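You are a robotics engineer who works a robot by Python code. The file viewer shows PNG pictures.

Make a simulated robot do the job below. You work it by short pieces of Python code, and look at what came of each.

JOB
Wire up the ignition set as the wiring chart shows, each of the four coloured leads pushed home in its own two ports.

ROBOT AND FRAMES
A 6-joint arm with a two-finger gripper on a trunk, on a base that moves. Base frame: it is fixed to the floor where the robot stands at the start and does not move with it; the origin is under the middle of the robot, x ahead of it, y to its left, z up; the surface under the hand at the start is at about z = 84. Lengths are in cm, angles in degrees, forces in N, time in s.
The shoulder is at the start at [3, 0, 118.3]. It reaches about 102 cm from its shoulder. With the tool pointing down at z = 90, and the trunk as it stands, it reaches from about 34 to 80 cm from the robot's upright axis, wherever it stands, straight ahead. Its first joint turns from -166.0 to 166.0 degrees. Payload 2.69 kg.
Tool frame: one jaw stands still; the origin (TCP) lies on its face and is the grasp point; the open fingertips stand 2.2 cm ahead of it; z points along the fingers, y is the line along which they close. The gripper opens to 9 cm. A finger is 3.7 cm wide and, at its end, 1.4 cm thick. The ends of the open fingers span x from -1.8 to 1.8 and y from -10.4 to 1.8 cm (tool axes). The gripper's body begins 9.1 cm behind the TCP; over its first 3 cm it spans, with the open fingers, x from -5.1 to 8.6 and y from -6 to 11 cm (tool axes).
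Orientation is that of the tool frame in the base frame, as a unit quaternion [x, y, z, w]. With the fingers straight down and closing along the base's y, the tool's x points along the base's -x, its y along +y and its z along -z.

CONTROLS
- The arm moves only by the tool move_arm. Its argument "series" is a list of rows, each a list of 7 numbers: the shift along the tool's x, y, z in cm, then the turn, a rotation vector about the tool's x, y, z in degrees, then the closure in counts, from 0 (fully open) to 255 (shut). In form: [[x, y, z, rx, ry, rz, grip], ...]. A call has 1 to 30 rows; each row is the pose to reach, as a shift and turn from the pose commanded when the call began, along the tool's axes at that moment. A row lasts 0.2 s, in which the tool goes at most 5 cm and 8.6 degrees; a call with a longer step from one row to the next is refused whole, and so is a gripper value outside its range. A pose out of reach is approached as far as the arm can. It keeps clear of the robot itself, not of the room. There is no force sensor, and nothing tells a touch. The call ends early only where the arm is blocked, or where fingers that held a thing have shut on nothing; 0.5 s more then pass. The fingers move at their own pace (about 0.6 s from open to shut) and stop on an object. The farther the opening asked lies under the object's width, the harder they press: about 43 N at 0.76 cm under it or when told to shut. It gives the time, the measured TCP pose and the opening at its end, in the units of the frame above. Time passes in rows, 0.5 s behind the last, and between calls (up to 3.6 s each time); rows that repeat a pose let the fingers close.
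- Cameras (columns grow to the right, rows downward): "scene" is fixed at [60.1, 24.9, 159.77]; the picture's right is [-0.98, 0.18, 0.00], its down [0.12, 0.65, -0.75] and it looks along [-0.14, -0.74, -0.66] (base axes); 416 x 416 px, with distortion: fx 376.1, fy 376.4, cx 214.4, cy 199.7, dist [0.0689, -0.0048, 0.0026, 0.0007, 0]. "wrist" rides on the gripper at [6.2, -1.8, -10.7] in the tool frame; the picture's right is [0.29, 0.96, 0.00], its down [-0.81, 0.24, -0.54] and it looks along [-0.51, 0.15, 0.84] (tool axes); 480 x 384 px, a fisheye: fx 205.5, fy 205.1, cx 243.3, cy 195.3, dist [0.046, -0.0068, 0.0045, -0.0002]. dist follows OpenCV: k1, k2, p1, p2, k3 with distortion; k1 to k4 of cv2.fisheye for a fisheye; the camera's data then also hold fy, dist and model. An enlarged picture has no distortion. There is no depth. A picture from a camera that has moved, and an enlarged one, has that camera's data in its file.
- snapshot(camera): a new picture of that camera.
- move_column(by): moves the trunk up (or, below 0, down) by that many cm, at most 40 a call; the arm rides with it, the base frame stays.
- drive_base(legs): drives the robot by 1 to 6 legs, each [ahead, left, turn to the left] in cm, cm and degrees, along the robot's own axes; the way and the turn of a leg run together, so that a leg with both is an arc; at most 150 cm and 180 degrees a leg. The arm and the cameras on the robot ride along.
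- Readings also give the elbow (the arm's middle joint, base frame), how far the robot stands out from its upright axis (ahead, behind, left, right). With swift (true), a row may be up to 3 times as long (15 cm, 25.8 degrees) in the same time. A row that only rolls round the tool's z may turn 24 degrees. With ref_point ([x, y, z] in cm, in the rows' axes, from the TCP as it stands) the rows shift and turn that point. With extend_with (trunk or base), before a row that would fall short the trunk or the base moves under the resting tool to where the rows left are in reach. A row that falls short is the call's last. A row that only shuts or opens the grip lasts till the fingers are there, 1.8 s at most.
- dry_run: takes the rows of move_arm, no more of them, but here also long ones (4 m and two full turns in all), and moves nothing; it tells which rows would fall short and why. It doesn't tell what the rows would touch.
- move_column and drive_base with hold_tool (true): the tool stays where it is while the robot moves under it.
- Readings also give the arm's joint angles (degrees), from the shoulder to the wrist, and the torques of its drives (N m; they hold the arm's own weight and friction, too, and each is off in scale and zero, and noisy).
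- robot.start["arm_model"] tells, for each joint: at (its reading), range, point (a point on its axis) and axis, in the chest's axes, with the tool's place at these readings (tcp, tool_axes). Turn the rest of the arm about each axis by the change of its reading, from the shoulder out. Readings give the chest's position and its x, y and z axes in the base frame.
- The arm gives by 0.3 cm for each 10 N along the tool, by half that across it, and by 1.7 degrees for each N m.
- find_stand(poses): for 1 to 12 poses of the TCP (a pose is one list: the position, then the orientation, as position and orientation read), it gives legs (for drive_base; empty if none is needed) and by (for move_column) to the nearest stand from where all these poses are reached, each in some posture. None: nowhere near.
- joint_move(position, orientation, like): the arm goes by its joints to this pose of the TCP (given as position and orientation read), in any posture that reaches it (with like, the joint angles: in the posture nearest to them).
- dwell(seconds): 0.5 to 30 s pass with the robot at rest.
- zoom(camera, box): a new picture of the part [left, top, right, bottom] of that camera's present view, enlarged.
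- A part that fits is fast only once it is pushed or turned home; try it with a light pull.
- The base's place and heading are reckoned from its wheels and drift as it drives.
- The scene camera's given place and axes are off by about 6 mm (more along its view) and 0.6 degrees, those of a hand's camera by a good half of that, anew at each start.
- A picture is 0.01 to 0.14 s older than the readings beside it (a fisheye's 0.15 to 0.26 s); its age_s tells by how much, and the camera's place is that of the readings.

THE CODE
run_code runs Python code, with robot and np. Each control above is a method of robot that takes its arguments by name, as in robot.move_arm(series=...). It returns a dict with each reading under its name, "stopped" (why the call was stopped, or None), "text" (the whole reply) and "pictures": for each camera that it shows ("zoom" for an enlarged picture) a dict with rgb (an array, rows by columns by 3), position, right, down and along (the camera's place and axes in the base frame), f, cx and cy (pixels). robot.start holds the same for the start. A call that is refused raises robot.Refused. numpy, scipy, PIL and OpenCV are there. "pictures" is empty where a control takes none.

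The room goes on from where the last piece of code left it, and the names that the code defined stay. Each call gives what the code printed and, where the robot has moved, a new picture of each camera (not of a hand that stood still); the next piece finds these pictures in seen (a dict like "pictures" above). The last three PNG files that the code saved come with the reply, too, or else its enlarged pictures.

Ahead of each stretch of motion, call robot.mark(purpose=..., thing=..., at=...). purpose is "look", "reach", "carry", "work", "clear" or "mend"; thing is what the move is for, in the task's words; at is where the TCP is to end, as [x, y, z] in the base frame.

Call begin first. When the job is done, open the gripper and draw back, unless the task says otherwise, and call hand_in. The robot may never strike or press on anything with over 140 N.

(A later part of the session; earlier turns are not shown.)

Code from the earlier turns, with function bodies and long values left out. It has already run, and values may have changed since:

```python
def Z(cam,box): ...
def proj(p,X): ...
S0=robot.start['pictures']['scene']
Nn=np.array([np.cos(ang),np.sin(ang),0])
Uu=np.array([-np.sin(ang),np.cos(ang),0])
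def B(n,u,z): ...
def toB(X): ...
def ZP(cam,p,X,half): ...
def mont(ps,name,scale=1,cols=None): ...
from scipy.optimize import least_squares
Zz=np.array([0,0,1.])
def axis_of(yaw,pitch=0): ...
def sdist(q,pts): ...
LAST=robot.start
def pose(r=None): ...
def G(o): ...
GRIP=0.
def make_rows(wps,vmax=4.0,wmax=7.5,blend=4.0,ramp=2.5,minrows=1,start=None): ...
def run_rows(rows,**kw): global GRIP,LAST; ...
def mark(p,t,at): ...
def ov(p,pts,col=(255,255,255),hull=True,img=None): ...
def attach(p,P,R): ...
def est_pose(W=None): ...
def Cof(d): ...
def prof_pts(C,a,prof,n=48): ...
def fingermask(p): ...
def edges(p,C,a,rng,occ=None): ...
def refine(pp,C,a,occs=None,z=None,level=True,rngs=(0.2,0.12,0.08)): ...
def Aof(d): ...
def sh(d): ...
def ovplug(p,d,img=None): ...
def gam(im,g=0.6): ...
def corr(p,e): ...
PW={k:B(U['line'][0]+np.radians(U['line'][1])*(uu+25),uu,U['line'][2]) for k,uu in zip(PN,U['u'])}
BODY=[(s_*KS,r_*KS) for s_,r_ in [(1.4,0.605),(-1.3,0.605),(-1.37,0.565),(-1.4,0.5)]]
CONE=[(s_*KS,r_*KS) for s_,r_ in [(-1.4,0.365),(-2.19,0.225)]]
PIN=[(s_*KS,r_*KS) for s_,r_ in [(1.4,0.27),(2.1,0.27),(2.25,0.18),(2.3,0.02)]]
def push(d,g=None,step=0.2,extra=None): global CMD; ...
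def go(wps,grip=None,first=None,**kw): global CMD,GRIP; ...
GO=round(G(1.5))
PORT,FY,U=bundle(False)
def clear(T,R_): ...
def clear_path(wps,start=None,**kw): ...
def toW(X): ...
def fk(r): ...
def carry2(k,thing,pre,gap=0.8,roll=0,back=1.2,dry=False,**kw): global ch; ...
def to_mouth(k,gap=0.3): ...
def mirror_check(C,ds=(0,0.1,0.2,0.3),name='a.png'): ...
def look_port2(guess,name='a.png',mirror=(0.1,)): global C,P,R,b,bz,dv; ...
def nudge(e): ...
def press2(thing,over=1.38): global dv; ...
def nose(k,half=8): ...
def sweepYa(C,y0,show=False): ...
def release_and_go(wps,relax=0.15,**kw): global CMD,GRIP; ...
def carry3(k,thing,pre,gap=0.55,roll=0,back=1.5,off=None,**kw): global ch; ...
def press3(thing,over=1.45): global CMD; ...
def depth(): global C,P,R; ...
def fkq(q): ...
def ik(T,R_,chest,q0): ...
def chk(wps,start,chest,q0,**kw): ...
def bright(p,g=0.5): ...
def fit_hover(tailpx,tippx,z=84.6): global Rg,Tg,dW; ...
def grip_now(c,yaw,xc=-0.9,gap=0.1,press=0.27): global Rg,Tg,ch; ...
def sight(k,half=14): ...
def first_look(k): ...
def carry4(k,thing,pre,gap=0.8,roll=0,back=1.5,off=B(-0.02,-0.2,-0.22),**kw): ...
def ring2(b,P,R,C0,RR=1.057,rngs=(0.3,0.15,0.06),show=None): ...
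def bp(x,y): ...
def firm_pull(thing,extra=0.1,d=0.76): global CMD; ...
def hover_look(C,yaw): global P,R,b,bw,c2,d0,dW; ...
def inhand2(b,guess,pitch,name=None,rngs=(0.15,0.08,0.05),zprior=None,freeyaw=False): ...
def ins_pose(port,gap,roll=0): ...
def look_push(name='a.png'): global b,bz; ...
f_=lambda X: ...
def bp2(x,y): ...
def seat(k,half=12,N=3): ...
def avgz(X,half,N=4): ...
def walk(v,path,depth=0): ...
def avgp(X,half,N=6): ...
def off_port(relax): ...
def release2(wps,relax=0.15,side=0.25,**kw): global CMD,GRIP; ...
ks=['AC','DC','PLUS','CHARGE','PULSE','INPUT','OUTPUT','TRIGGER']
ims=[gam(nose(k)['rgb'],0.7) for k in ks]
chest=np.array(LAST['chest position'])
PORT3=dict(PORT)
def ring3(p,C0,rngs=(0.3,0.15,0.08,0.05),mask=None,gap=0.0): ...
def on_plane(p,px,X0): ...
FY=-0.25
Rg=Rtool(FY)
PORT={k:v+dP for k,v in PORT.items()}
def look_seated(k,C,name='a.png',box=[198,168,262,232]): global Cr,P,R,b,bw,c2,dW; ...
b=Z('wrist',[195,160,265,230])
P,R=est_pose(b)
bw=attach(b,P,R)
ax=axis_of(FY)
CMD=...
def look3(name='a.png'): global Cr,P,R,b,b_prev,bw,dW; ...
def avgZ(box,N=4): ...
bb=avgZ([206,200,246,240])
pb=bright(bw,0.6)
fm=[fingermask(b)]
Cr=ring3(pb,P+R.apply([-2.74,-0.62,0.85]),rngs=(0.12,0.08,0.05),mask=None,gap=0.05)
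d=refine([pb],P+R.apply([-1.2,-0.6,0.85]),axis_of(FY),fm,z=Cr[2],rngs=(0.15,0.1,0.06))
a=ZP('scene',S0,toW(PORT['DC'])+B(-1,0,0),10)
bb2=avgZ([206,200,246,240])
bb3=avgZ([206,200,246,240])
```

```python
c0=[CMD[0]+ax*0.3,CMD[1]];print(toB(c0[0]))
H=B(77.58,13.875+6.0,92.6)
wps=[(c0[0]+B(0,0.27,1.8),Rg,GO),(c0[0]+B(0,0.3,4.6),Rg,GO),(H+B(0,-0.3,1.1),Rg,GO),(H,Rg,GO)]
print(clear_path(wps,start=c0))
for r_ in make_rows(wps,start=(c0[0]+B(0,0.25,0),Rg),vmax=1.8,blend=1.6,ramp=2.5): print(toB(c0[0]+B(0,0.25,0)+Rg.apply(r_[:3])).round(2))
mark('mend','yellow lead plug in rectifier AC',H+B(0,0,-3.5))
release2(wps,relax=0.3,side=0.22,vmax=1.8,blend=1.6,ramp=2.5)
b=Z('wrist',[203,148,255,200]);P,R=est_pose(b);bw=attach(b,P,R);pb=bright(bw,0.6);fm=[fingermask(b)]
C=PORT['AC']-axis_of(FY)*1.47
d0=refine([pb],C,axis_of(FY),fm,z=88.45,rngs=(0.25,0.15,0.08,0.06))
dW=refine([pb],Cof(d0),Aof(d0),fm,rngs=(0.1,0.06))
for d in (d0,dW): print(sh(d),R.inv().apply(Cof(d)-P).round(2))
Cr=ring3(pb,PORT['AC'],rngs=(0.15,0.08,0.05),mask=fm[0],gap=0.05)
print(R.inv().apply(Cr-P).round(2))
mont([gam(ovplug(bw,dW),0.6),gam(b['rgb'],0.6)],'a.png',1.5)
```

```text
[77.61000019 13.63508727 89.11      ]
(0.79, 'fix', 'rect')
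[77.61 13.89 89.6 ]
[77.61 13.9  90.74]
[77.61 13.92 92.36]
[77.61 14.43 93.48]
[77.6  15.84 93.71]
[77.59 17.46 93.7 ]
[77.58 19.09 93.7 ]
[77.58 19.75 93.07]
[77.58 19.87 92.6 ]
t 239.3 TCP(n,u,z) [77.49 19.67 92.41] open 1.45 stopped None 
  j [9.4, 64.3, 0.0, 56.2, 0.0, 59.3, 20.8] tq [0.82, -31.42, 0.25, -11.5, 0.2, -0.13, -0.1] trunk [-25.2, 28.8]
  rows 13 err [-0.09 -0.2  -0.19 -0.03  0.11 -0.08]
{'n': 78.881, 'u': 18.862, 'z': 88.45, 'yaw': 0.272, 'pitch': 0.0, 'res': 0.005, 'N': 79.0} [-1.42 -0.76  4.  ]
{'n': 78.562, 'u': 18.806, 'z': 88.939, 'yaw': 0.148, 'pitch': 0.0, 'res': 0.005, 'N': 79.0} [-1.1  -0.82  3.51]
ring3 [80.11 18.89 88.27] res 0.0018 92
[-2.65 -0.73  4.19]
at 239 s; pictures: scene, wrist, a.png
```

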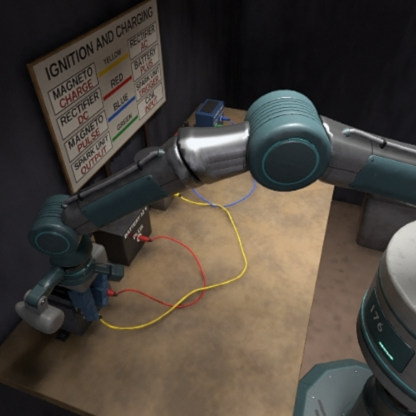

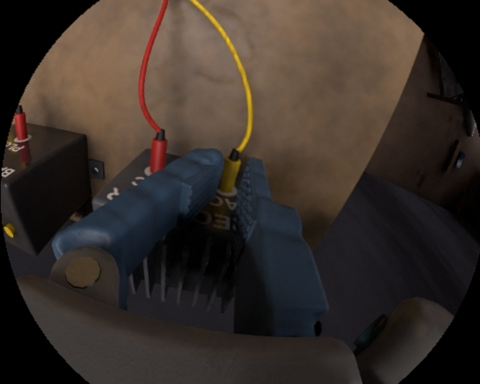

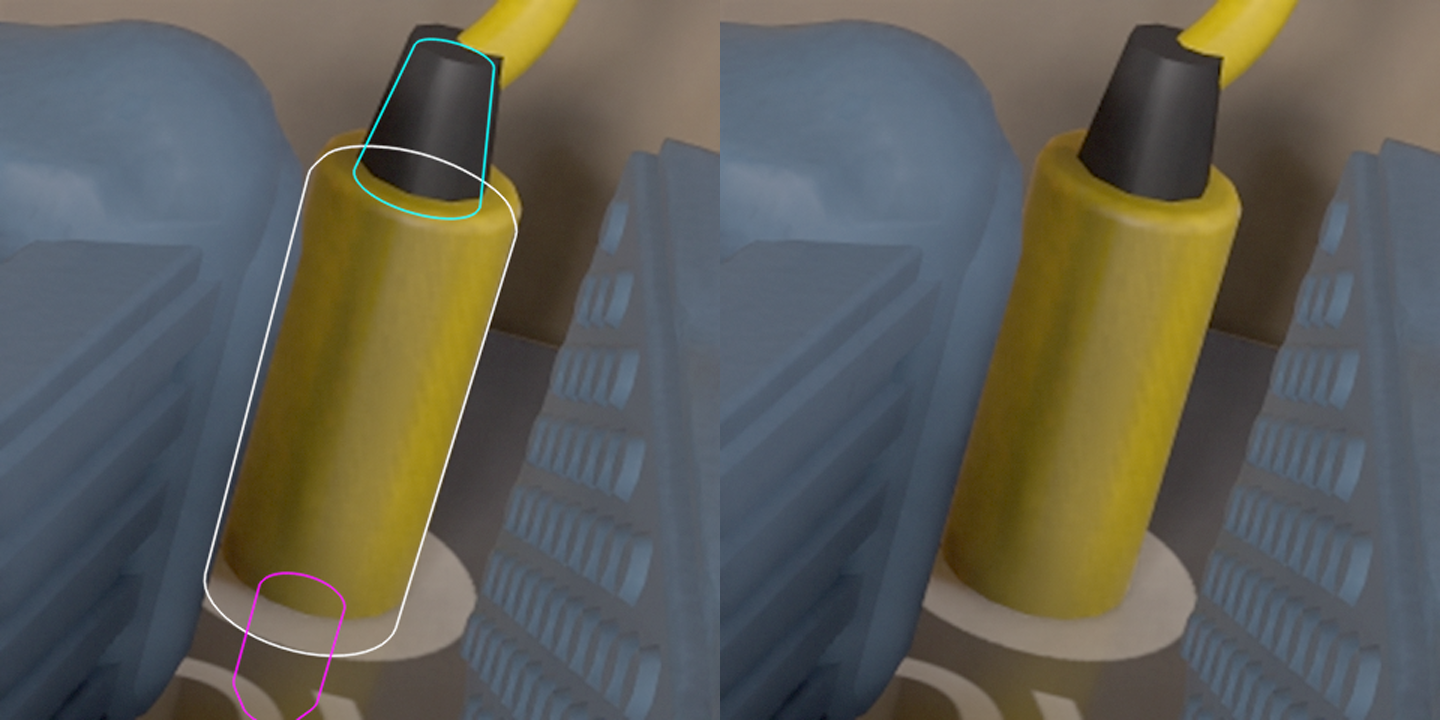

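```python
CrAC=Cr.copy();PAC=P.copy()
z1=Z('wrist',[135,128,185,178])
try: i1=seat('DC')
except Exception as e: print(e);i1=gam(nose('DC')['rgb'],0.7)
mont([gam(z1['rgb'],0.6),gam(nose('DC')['rgb'],0.6),i1],'a.png',1.2)
```

```text
DC gap 0.118 dz 0.086 pitch -2.04 res 0.0119
at 239 s; pictures: a.png
```

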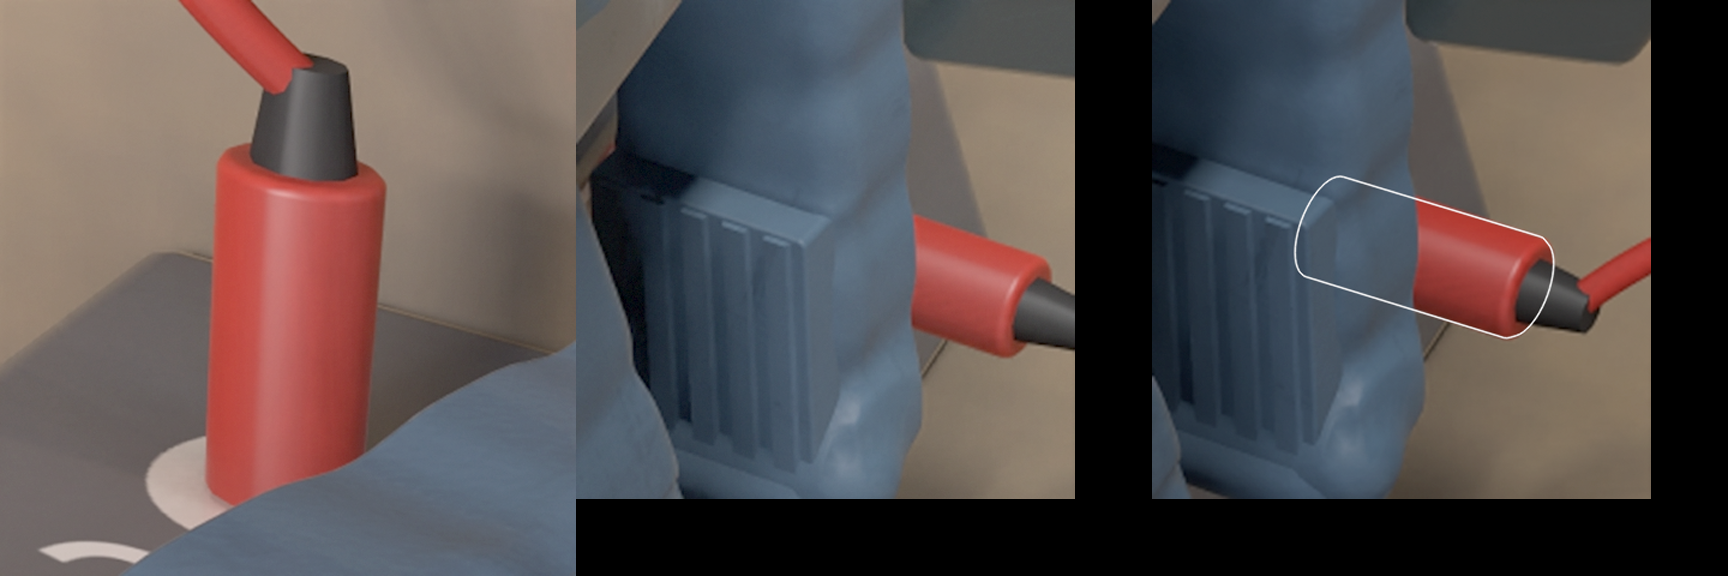

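```python
n2=gam(ZP('scene',corr(S0,U['sc']),toW(PORT3['DC'])-Nn*0.8,8)['rgb'],0.7)
A_=np.asarray(ims[1]).astype(float);B_=np.asarray(n2).astype(float)
mont([A_,B_,np.clip(128+(B_-A_)*1.5,0,255)],'a.png',1.4)
```

```text
at 239 s; pictures: a.png
```

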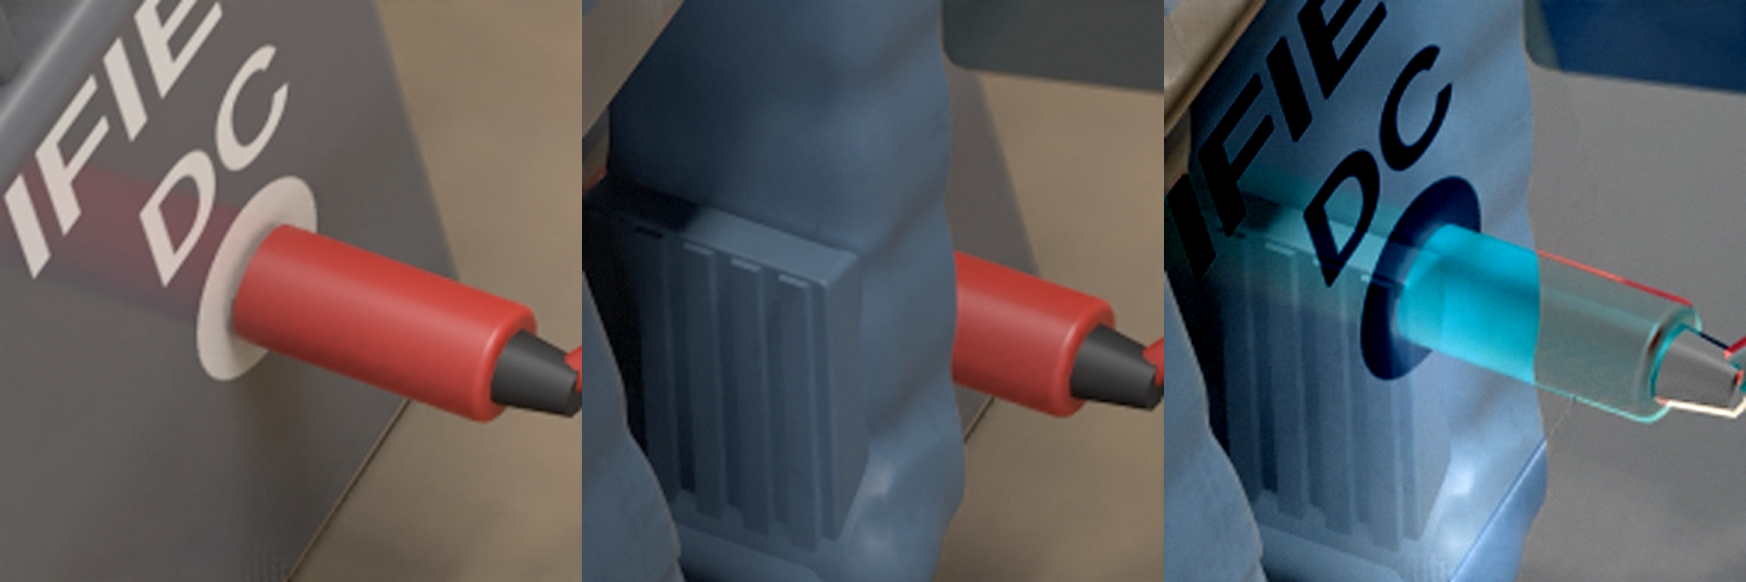

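```python
print(BODY,CONE,PIN)
z1=avgZ([135,128,185,178]);zw=attach(z1,P,R);pz=bright(zw,0.6);fz=fingermask(z1)
mont([gam(z1['rgb'],0.6),np.dstack([fz*255]*3)],'a.png',1.2)
Cd=ring3(pz,CrAC-Uu*6.0,rngs=(0.15,0.08,0.05),mask=fz,gap=0.03)
print(toB(CrAC),toB(Cd))
```

```text
[(1.4125999999999999, 0.6104449999999999), (-1.3116999999999999, 0.6104449999999999), (-1.38233, 0.5700849999999998), (-1.4125999999999999, 0.5045)] [(-1.4125999999999999, 0.368285), (-2.20971, 0.22702499999999998)] [(1.4125999999999999, 0.27243), (2.1189, 0.27243), (2.27025, 0.18161999999999998), (2.3206999999999995, 0.02018)]
ring3 [80.17 12.82 88.12] res 0.0013 54
[80.11025435 18.89192869 88.26610066] [80.17258112 12.81644549 88.11824054]
at 239 s; pictures: a.png
```

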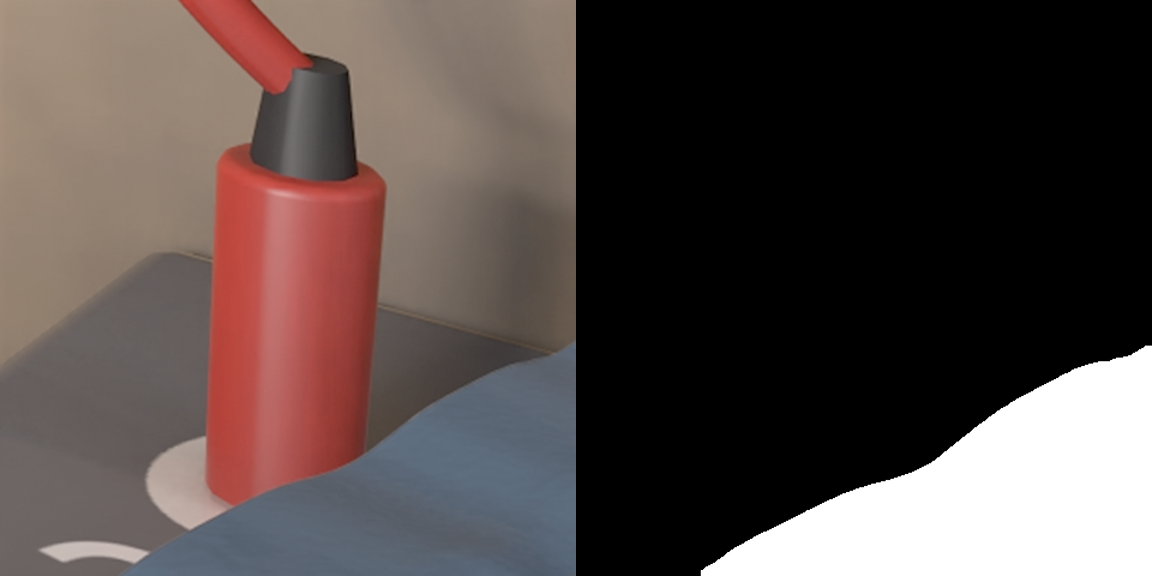

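```python
pS=corr(ZP('scene',corr(S0,U['sc']),toW(PORT3['DC'])-Nn*0.8,8),U['sc'])
pOld=dict(pS);pOld['rgb']=(255*(np.asarray(ims[1])/255.)**(1/0.7)).round().astype(np.uint8)
fyS=-U['line'][1];FY0=FY;FY=fyS;CS=ring3(pOld,PW['DC'],rngs=(0.15,0.08,0.05),gap=0.12);FY=FY0
def two(views,x0=None):
    x=np.array([0.05,0,0,0,0.]) if x0 is None else x0
    def ps(x,C,fy):
        a=axis_of(fy+x[3],x[4]);return C-axis_of(fy)*x[0]+Uu*x[1]+Zz*x[2]-a*1.4126,a
    for rng in (0.12,0.07,0.05):
        E=[edges(p,*ps(x,C,fy),rng,m) for p,C,fy,m in views]
        f=lambda x:np.concatenate([sdist(proj(p,prof_pts(*ps(x,C,fy),BODY)),e)/sc for (p,C,fy,m),(e,sc) in zip(views,E)])
        s=least_squares(f,x,loss='soft_l1',f_scale=0.01,x_scale=[1,1,1,20,20]);x=s.x
    print('gap,du,dz,yaw,pitch',x.round(3),np.median(abs(s.fun)).round(4))
    return [gam(ov(p,prof_pts(*ps(x,C,fy),BODY)),0.8) for p,C,fy,m in views]
mS=np.zeros(pS['rgb'].shape[:2],np.uint8);mS[:,:272]=1
o=two([(pS,CS,fyS,mS),(pz,Cd,FY,fz)]);mont(o,'a.png',1.4)
```

```text
ring3 [79.63 12.82 88.3 ] res 0.0021 150
gap,du,dz,yaw,pitch [0.113 0.034 0.101 1.068 3.309] 0.0073
at 239 s; pictures: a.png
```

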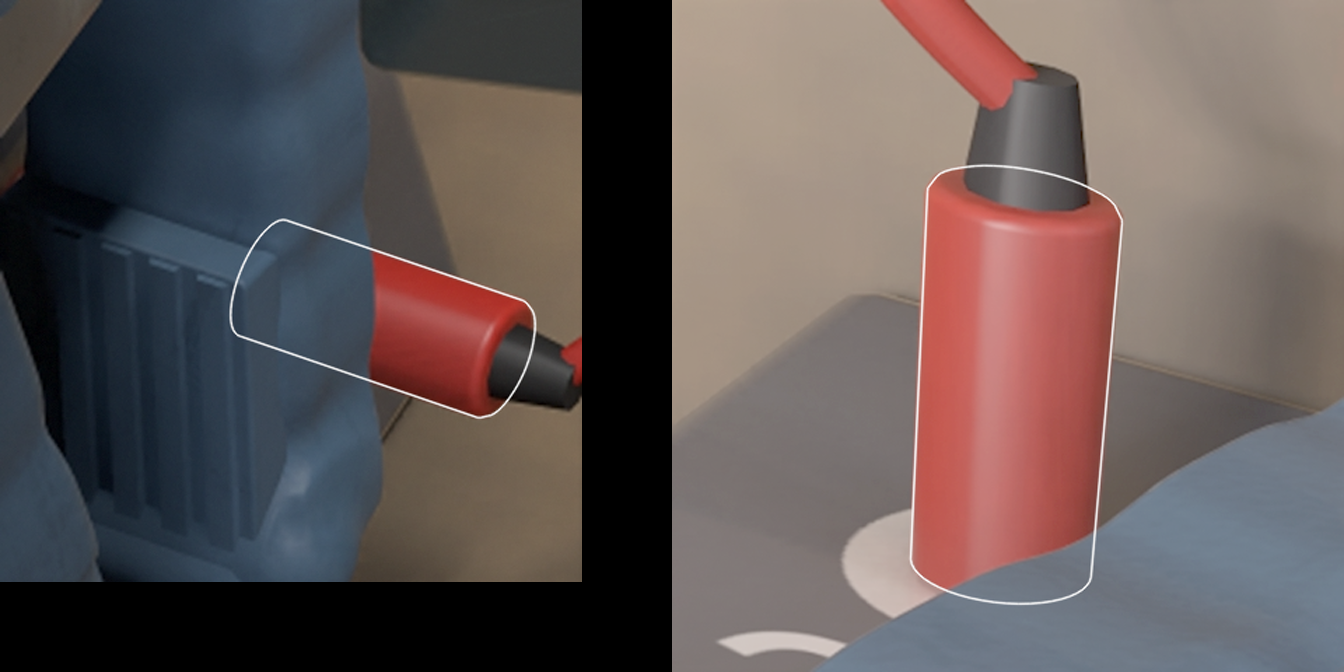

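```python
T=CMD[0]+B(0.03,-0.13,-3.3)
print(clear(T+B(-0.1,-0.2,-0.2),Rg))
wps=[(T+B(0,0.16,0.5),Rg,GO),(T,Rg,GO)]
mark('mend','yellow lead plug in rectifier AC',T)
go(wps,vmax=1.2,blend=0.4,ramp=2.5,grip=GO)
b=avgZ([195,160,265,230]);P,R=est_pose(b);bw=attach(b,P,R);pb=bright(bw,0.6);fm=[fingermask(b)]
Cr=ring3(pb,CrAC,rngs=(0.15,0.12,0.08,0.05),mask=fm[0],gap=0.05);print(R.inv().apply(Cr-P).round(2))
dW=refine([pb],Cr-ax*1.46+Zz*0.1,axis_of(FY,-3),fm,z=Cr[2]+0.1,rngs=(0.12,0.1,0.06));print(sh(dW),R.inv().apply(Cof(dW)-P).round(2))
z2=Z('wrist',[115,130,185,200])
mont([gam(ovplug(bw,dW),0.6),gam(b['rgb'],0.6),gam(z2['rgb'],0.6)],'a.png',1.2)
```

```text
(0.73, 'cheek', 'fins')
t 240.9 TCP(n,u,z) [77.52 19.69 89.43] open 1.45 stopped None 
  j [9.5, 67.2, 0.0, 55.6, 0.1, 57.0, 20.6] tq [1.79, -30.39, -0.05, -11.77, -0.16, -0.03, 0.0] trunk [-25.2, 28.8]
  rows 6 err [-0.09 -0.05  0.13 -0.03  0.11 -0.08]
ring3 [79.32 18.65 89.41] res 0.0233 56
[-1.8  -0.95 -0.07]
{'n': 77.892, 'u': 18.735, 'z': 89.512, 'yaw': -8.942, 'pitch': -3.0, 'res': 0.022, 'N': 81.0} [-0.37 -0.87 -0.17]
at 241 s; pictures: scene, wrist, a.png
```

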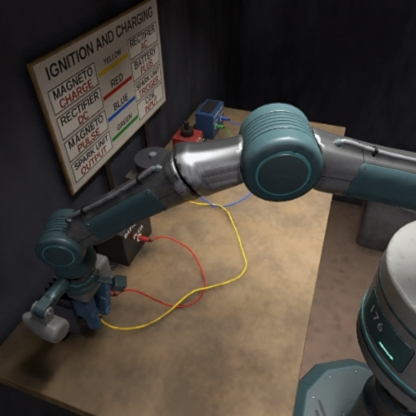

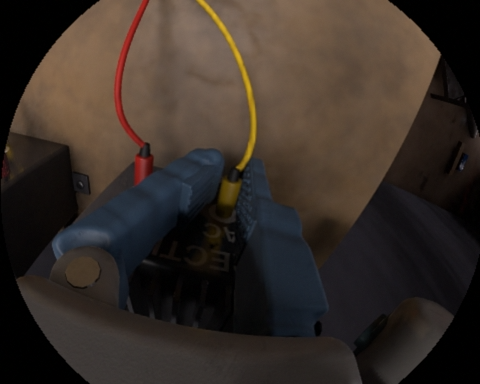

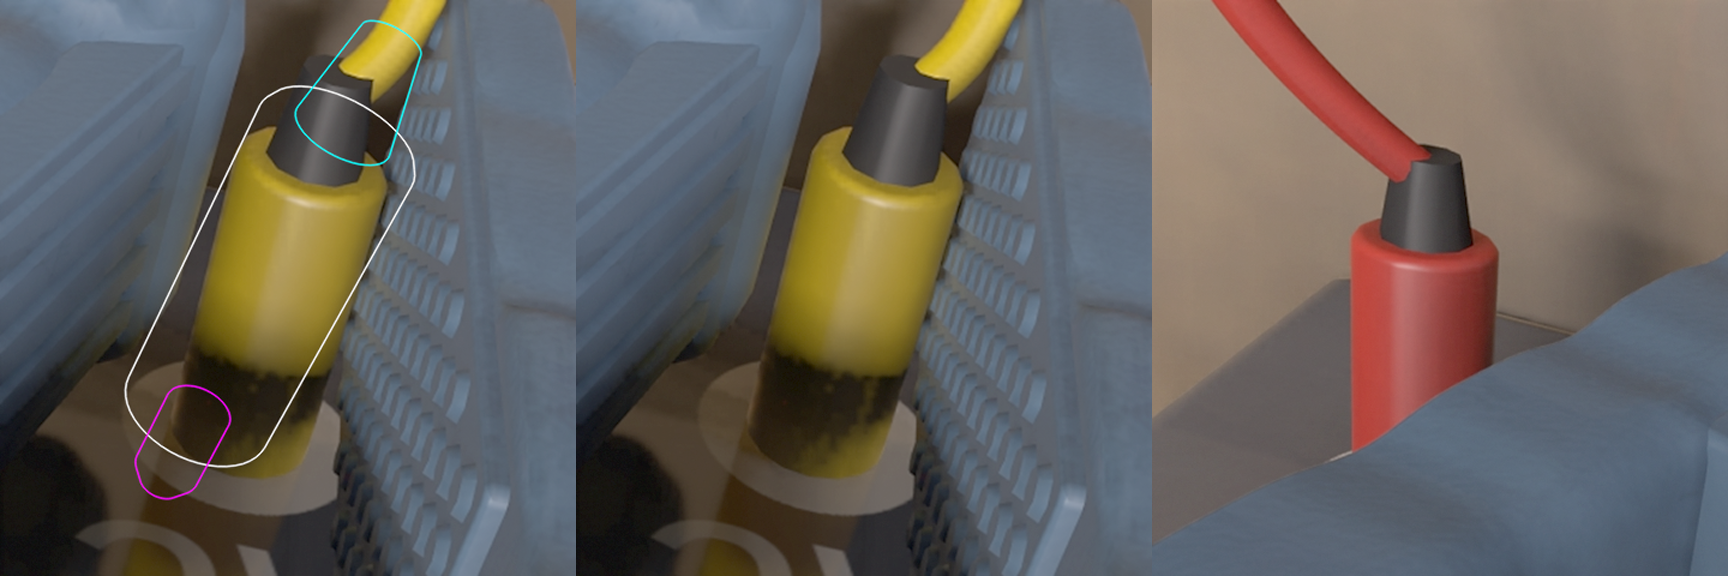

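```python
lat=B(0,-0.08,-0.08);Ri=CMD[1].inv()
mark('mend','yellow lead plug in rectifier AC',P+lat+ax*0.1)
rows=[[*map(float,Ri.apply(lat)),0,0,0,GRIP],[*map(float,Ri.apply(lat)),0,0,0,255.]]+[[*map(float,Ri.apply(lat+ax*s_)),0,0,0,255.] for s_ in (0.1,0.3,0.5,0.7)]
r=run_rows(rows);CMD=[CMD[0]+lat+ax*0.7,CMD[1]]
if r['stopped']: CMD=list(pose(r))
look3()
```

```text
t 242.7 TCP(n,u,z) [77.53 19.68 89.38] open 1.05 stopped None 
  j [9.6, 68.2, 0.0, 53.8, 0.1, 58.4, 20.6] tq [4.37, -31.82, 0.03, -15.52, -0.93, -3.15, -0.09] trunk [-25.2, 28.8]
at 243 s; pictures: scene, wrist, a.png
```

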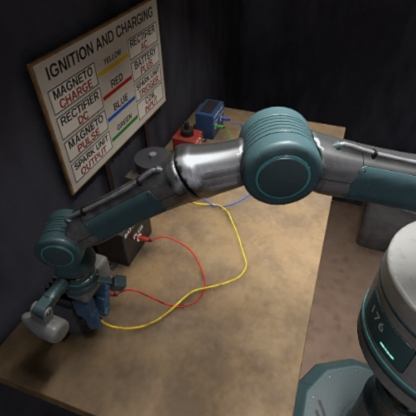

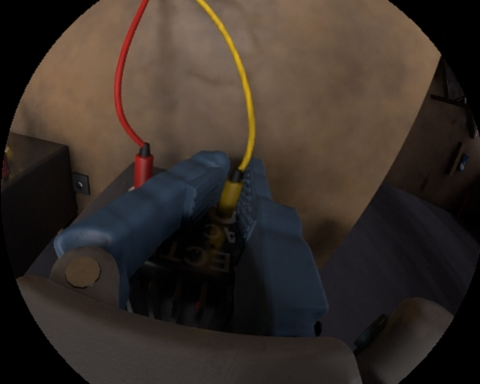

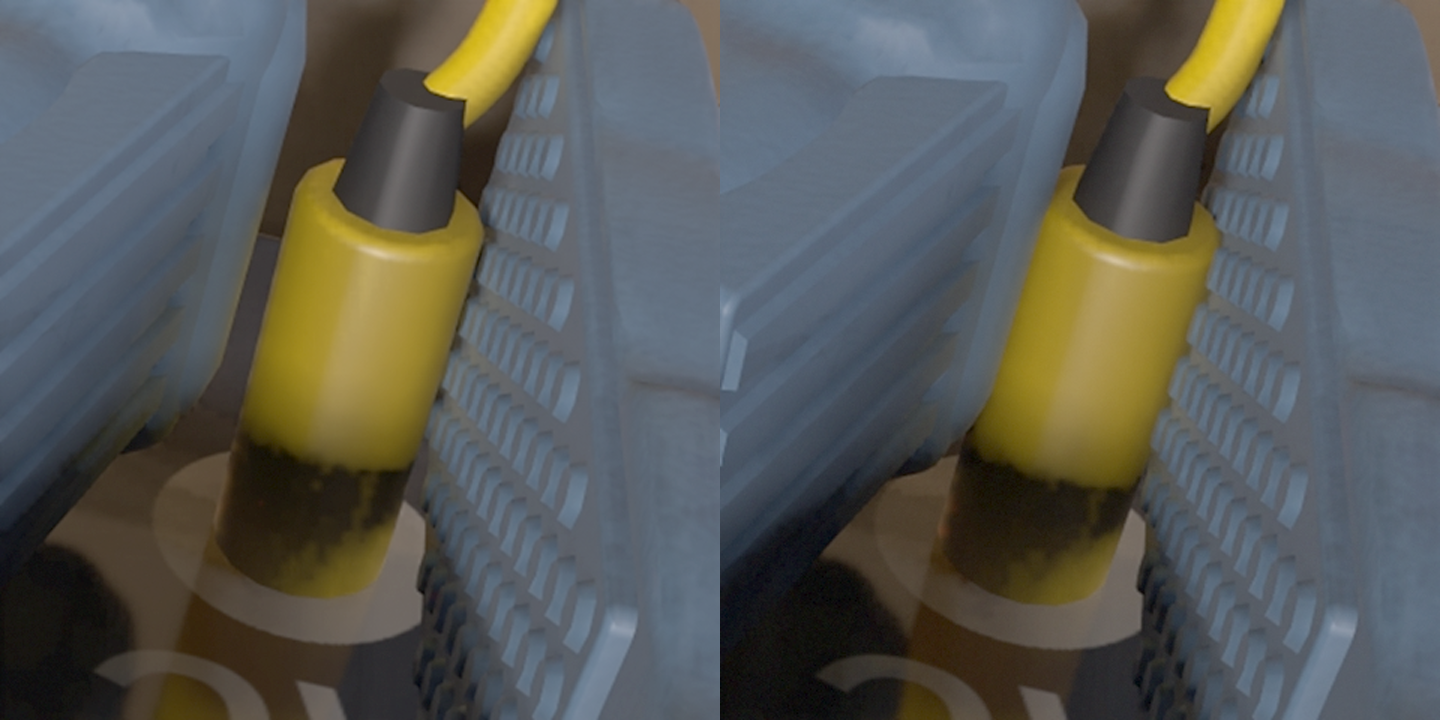

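```python
mark('work','yellow lead plug in rectifier AC',P)
Ri=CMD[1].inv();dzv=B(0,0,-0.06)
rows=[[*map(float,Ri.apply(ax*s_+dzv)),0,0,0,255.] for s_ in (0.18,0.32,0.32,0.0,-0.3,-0.6,-0.85)]
r=run_rows(rows);CMD=[CMD[0]-ax*0.85+dzv,CMD[1]]
if r['stopped']: CMD=list(pose(r))
look3()
```

```text
t 244.3 TCP(n,u,z) [77.52 19.42 89.16] open 1.05 stopped None 
  j [9.5, 67.4, 0.0, 55.4, 0.1, 57.1, 20.6] tq [2.51, -29.77, -0.18, -10.7, -0.01, -0.08, 0.01] trunk [-25.2, 28.8]
at 244 s; pictures: scene, wrist, a.png
```

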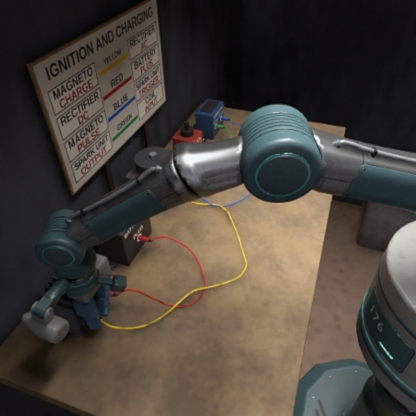

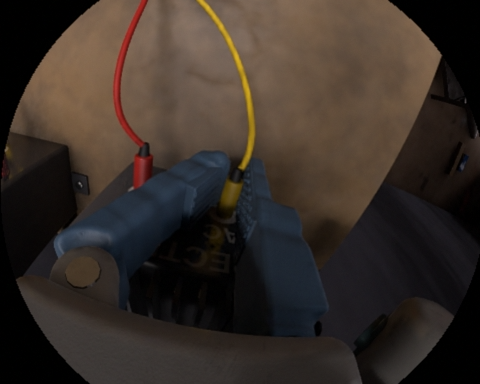

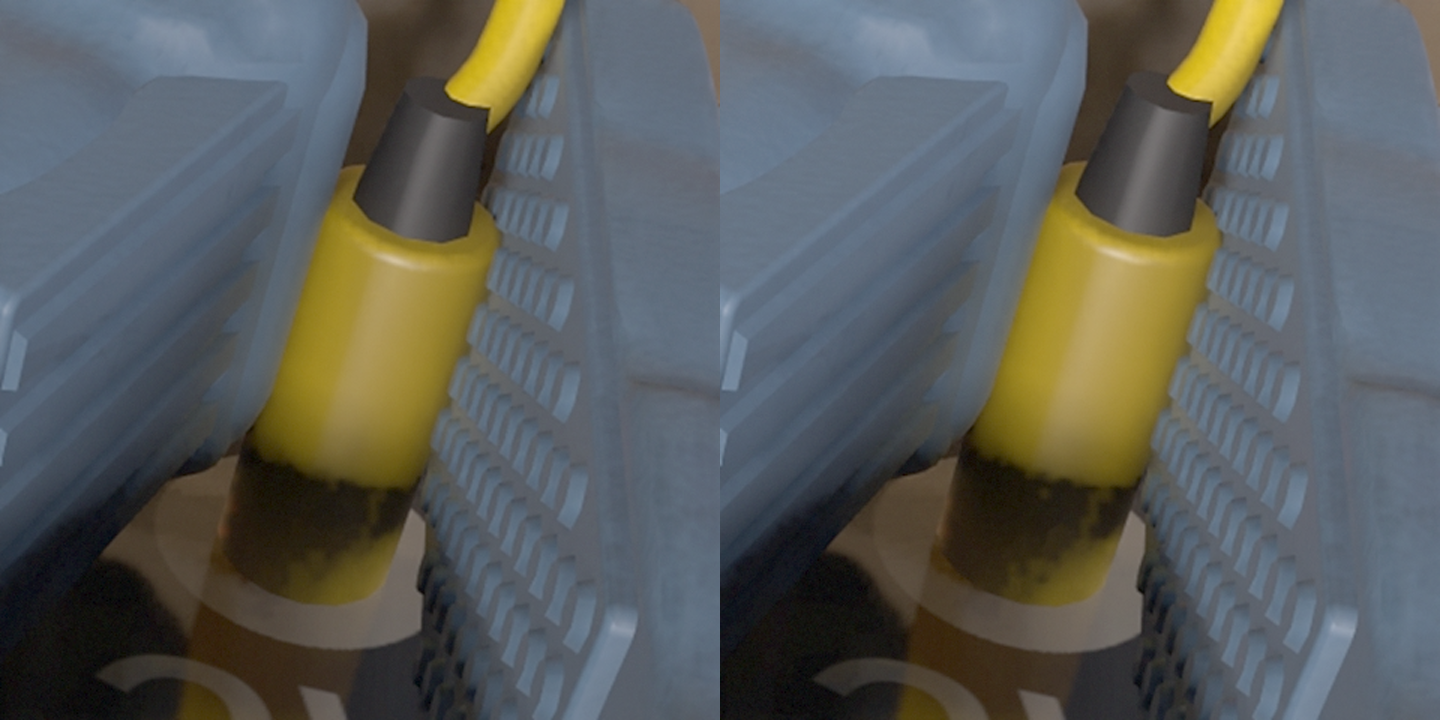

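```python
mark('work','yellow lead plug in rectifier AC',P)
push(-ax*0.22,step=0.12)
look3()
```

```text
t 244.9 TCP(n,u,z) [77.47 19.42 89.14] open 1.05 stopped None 
  j [9.5, 66.7, 0.0, 56.7, 0.1, 56.1, 20.4] tq [0.86, -28.33, 0.01, -6.74, 0.21, 2.01, 0.08] trunk [-25.2, 28.8]
at 245 s; pictures: scene, wrist, a.png
```

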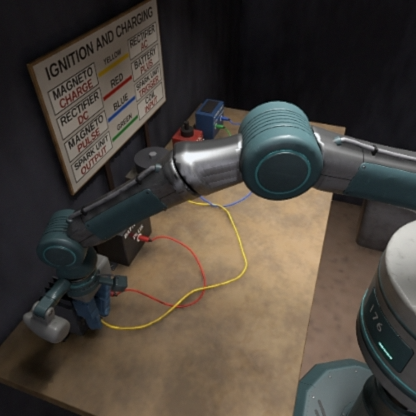

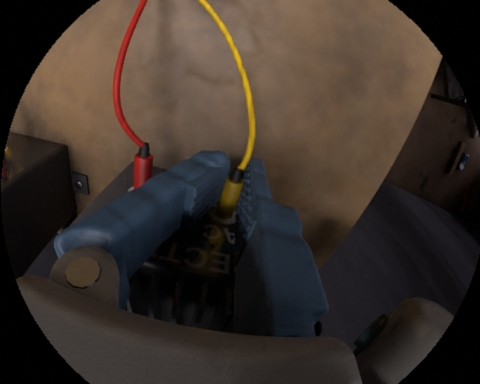

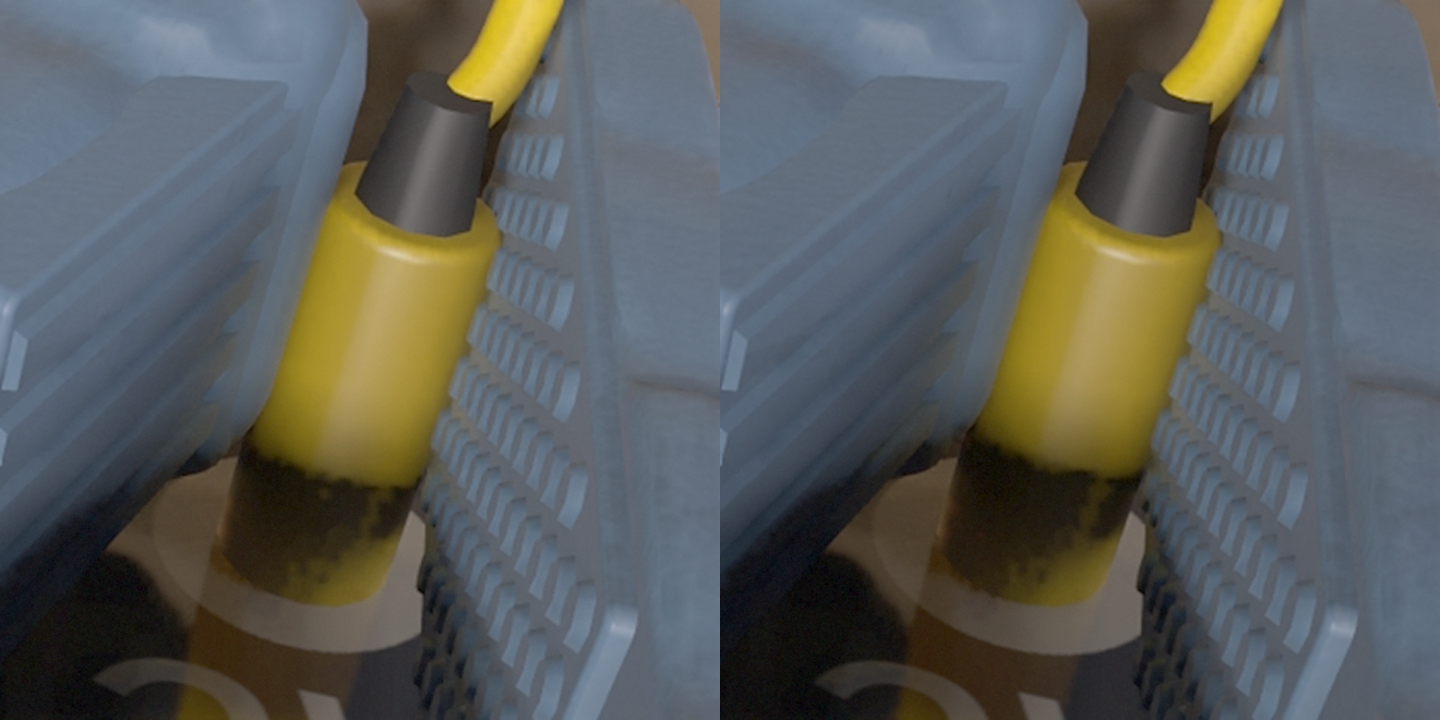

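```python
c0=[CMD[0]+ax*0.36,CMD[1]]
wps=[(c0[0]+B(0,0.27,1.8),Rg,GO),(c0[0]+B(-0.3,0.3,5.5),Rg,GO),(B(71,18.5,99.5),Rg,GO),(B(52,12,102),Rg,0)]
print(clear_path(wps,start=c0))
kw=dict(vmax=3.2,blend=3,ramp=3.5)
for r_ in make_rows(wps,start=(c0[0]+B(0,0.22,0),Rg),**kw): print(toB(c0[0]+B(0,0.22,0)+Rg.apply(r_[:3])).round(2),r_[6])
chk(wps,c0,chest,LAST['joint angles'],**kw)
mark('clear','yellow lead plug in rectifier AC',wps[-1][0])
release2(wps,relax=0.36,side=0.22,**kw)
for k in ks: seat(k)
ims2=[gam(ZP('scene',corr(S0,U['sc']),toW(PORT3[k])-Nn*0.8,8)['rgb'],0.7) for k in ks]
mont(ims2[:4],'a.png',1,2);mont(ims2[4:],'b.png',1,2)
```

```text
(0.83, 'fix', 'rect')
[77.6  19.9  89.82] 240.0
[77.56 19.94 91.35] 213.0
[77.29 19.93 93.71] 213.0
[75.6  19.57 95.96] 213.0
[73.21 19.01 97.8 ] 213.0
[70.67 18.33 99.23] 210.0
[67.88 17.43 99.91] 178.0
[ 64.99  16.45 100.29] 146.0
[ 62.11  15.46 100.67] 113.0
[ 59.22  14.47 101.05] 81.0
[ 56.33  13.48 101.43] 49.0
[ 54.06  12.71 101.73] 23.0
[ 52.62  12.21 101.92] 7.0
[ 52.  12. 102.] 0.0
rows 14 
 min [ 7.6 25.1  0.  53.6  0.1 36.9 20.8  0. ] 
 max [9.700e+00 6.810e+01 0.000e+00 1.181e+02 1.000e-01 6.070e+01 2.290e+01
 0.000e+00] 
 step [0.3 5.2 0.  7.7 0.  3.2 0.4 0. ] 
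 end [7.600e+00 2.510e+01 0.000e+00 1.181e+02 1.000e-01 3.690e+01 2.290e+01
 0.000e+00]
t 249.4 TCP(n,u,z) [ 51.89  11.81 102.13] open 8.71 stopped None 
  j [7.4, 24.4, 0.0, 118.7, 0.3, 36.9, 22.2] tq [0.52, -17.38, 0.27, -9.12, 0.1, 0.02, 0.04] trunk [-25.2, 28.8]
  rows 18 err [-0.11 -0.19  0.13  0.16  0.28  0.06]
AC gap 0.146 dz 0.026 pitch -2.24 res 0.0049
DC gap 0.071 dz -0.000 pitch 0.53 res 0.0038
PLUS gap -0.003 dz 0.000 pitch 0.53 res 0.0059
CHARGE gap 0.018 dz 0.003 pitch 1.06 res 0.0050
PULSE gap 0.013 dz 0.011 pitch 0.06 res 0.0034
INPUT gap 0.029 dz 0.021 pitch -1.35 res 0.0040
OUTPUT gap 0.038 dz 0.027 pitch -0.77 res 0.0054
TRIGGER gap 0.019 dz 0.004 pitch 0.28 res 0.0054
at 249 s; pictures: scene, wrist, a.png, b.png
```

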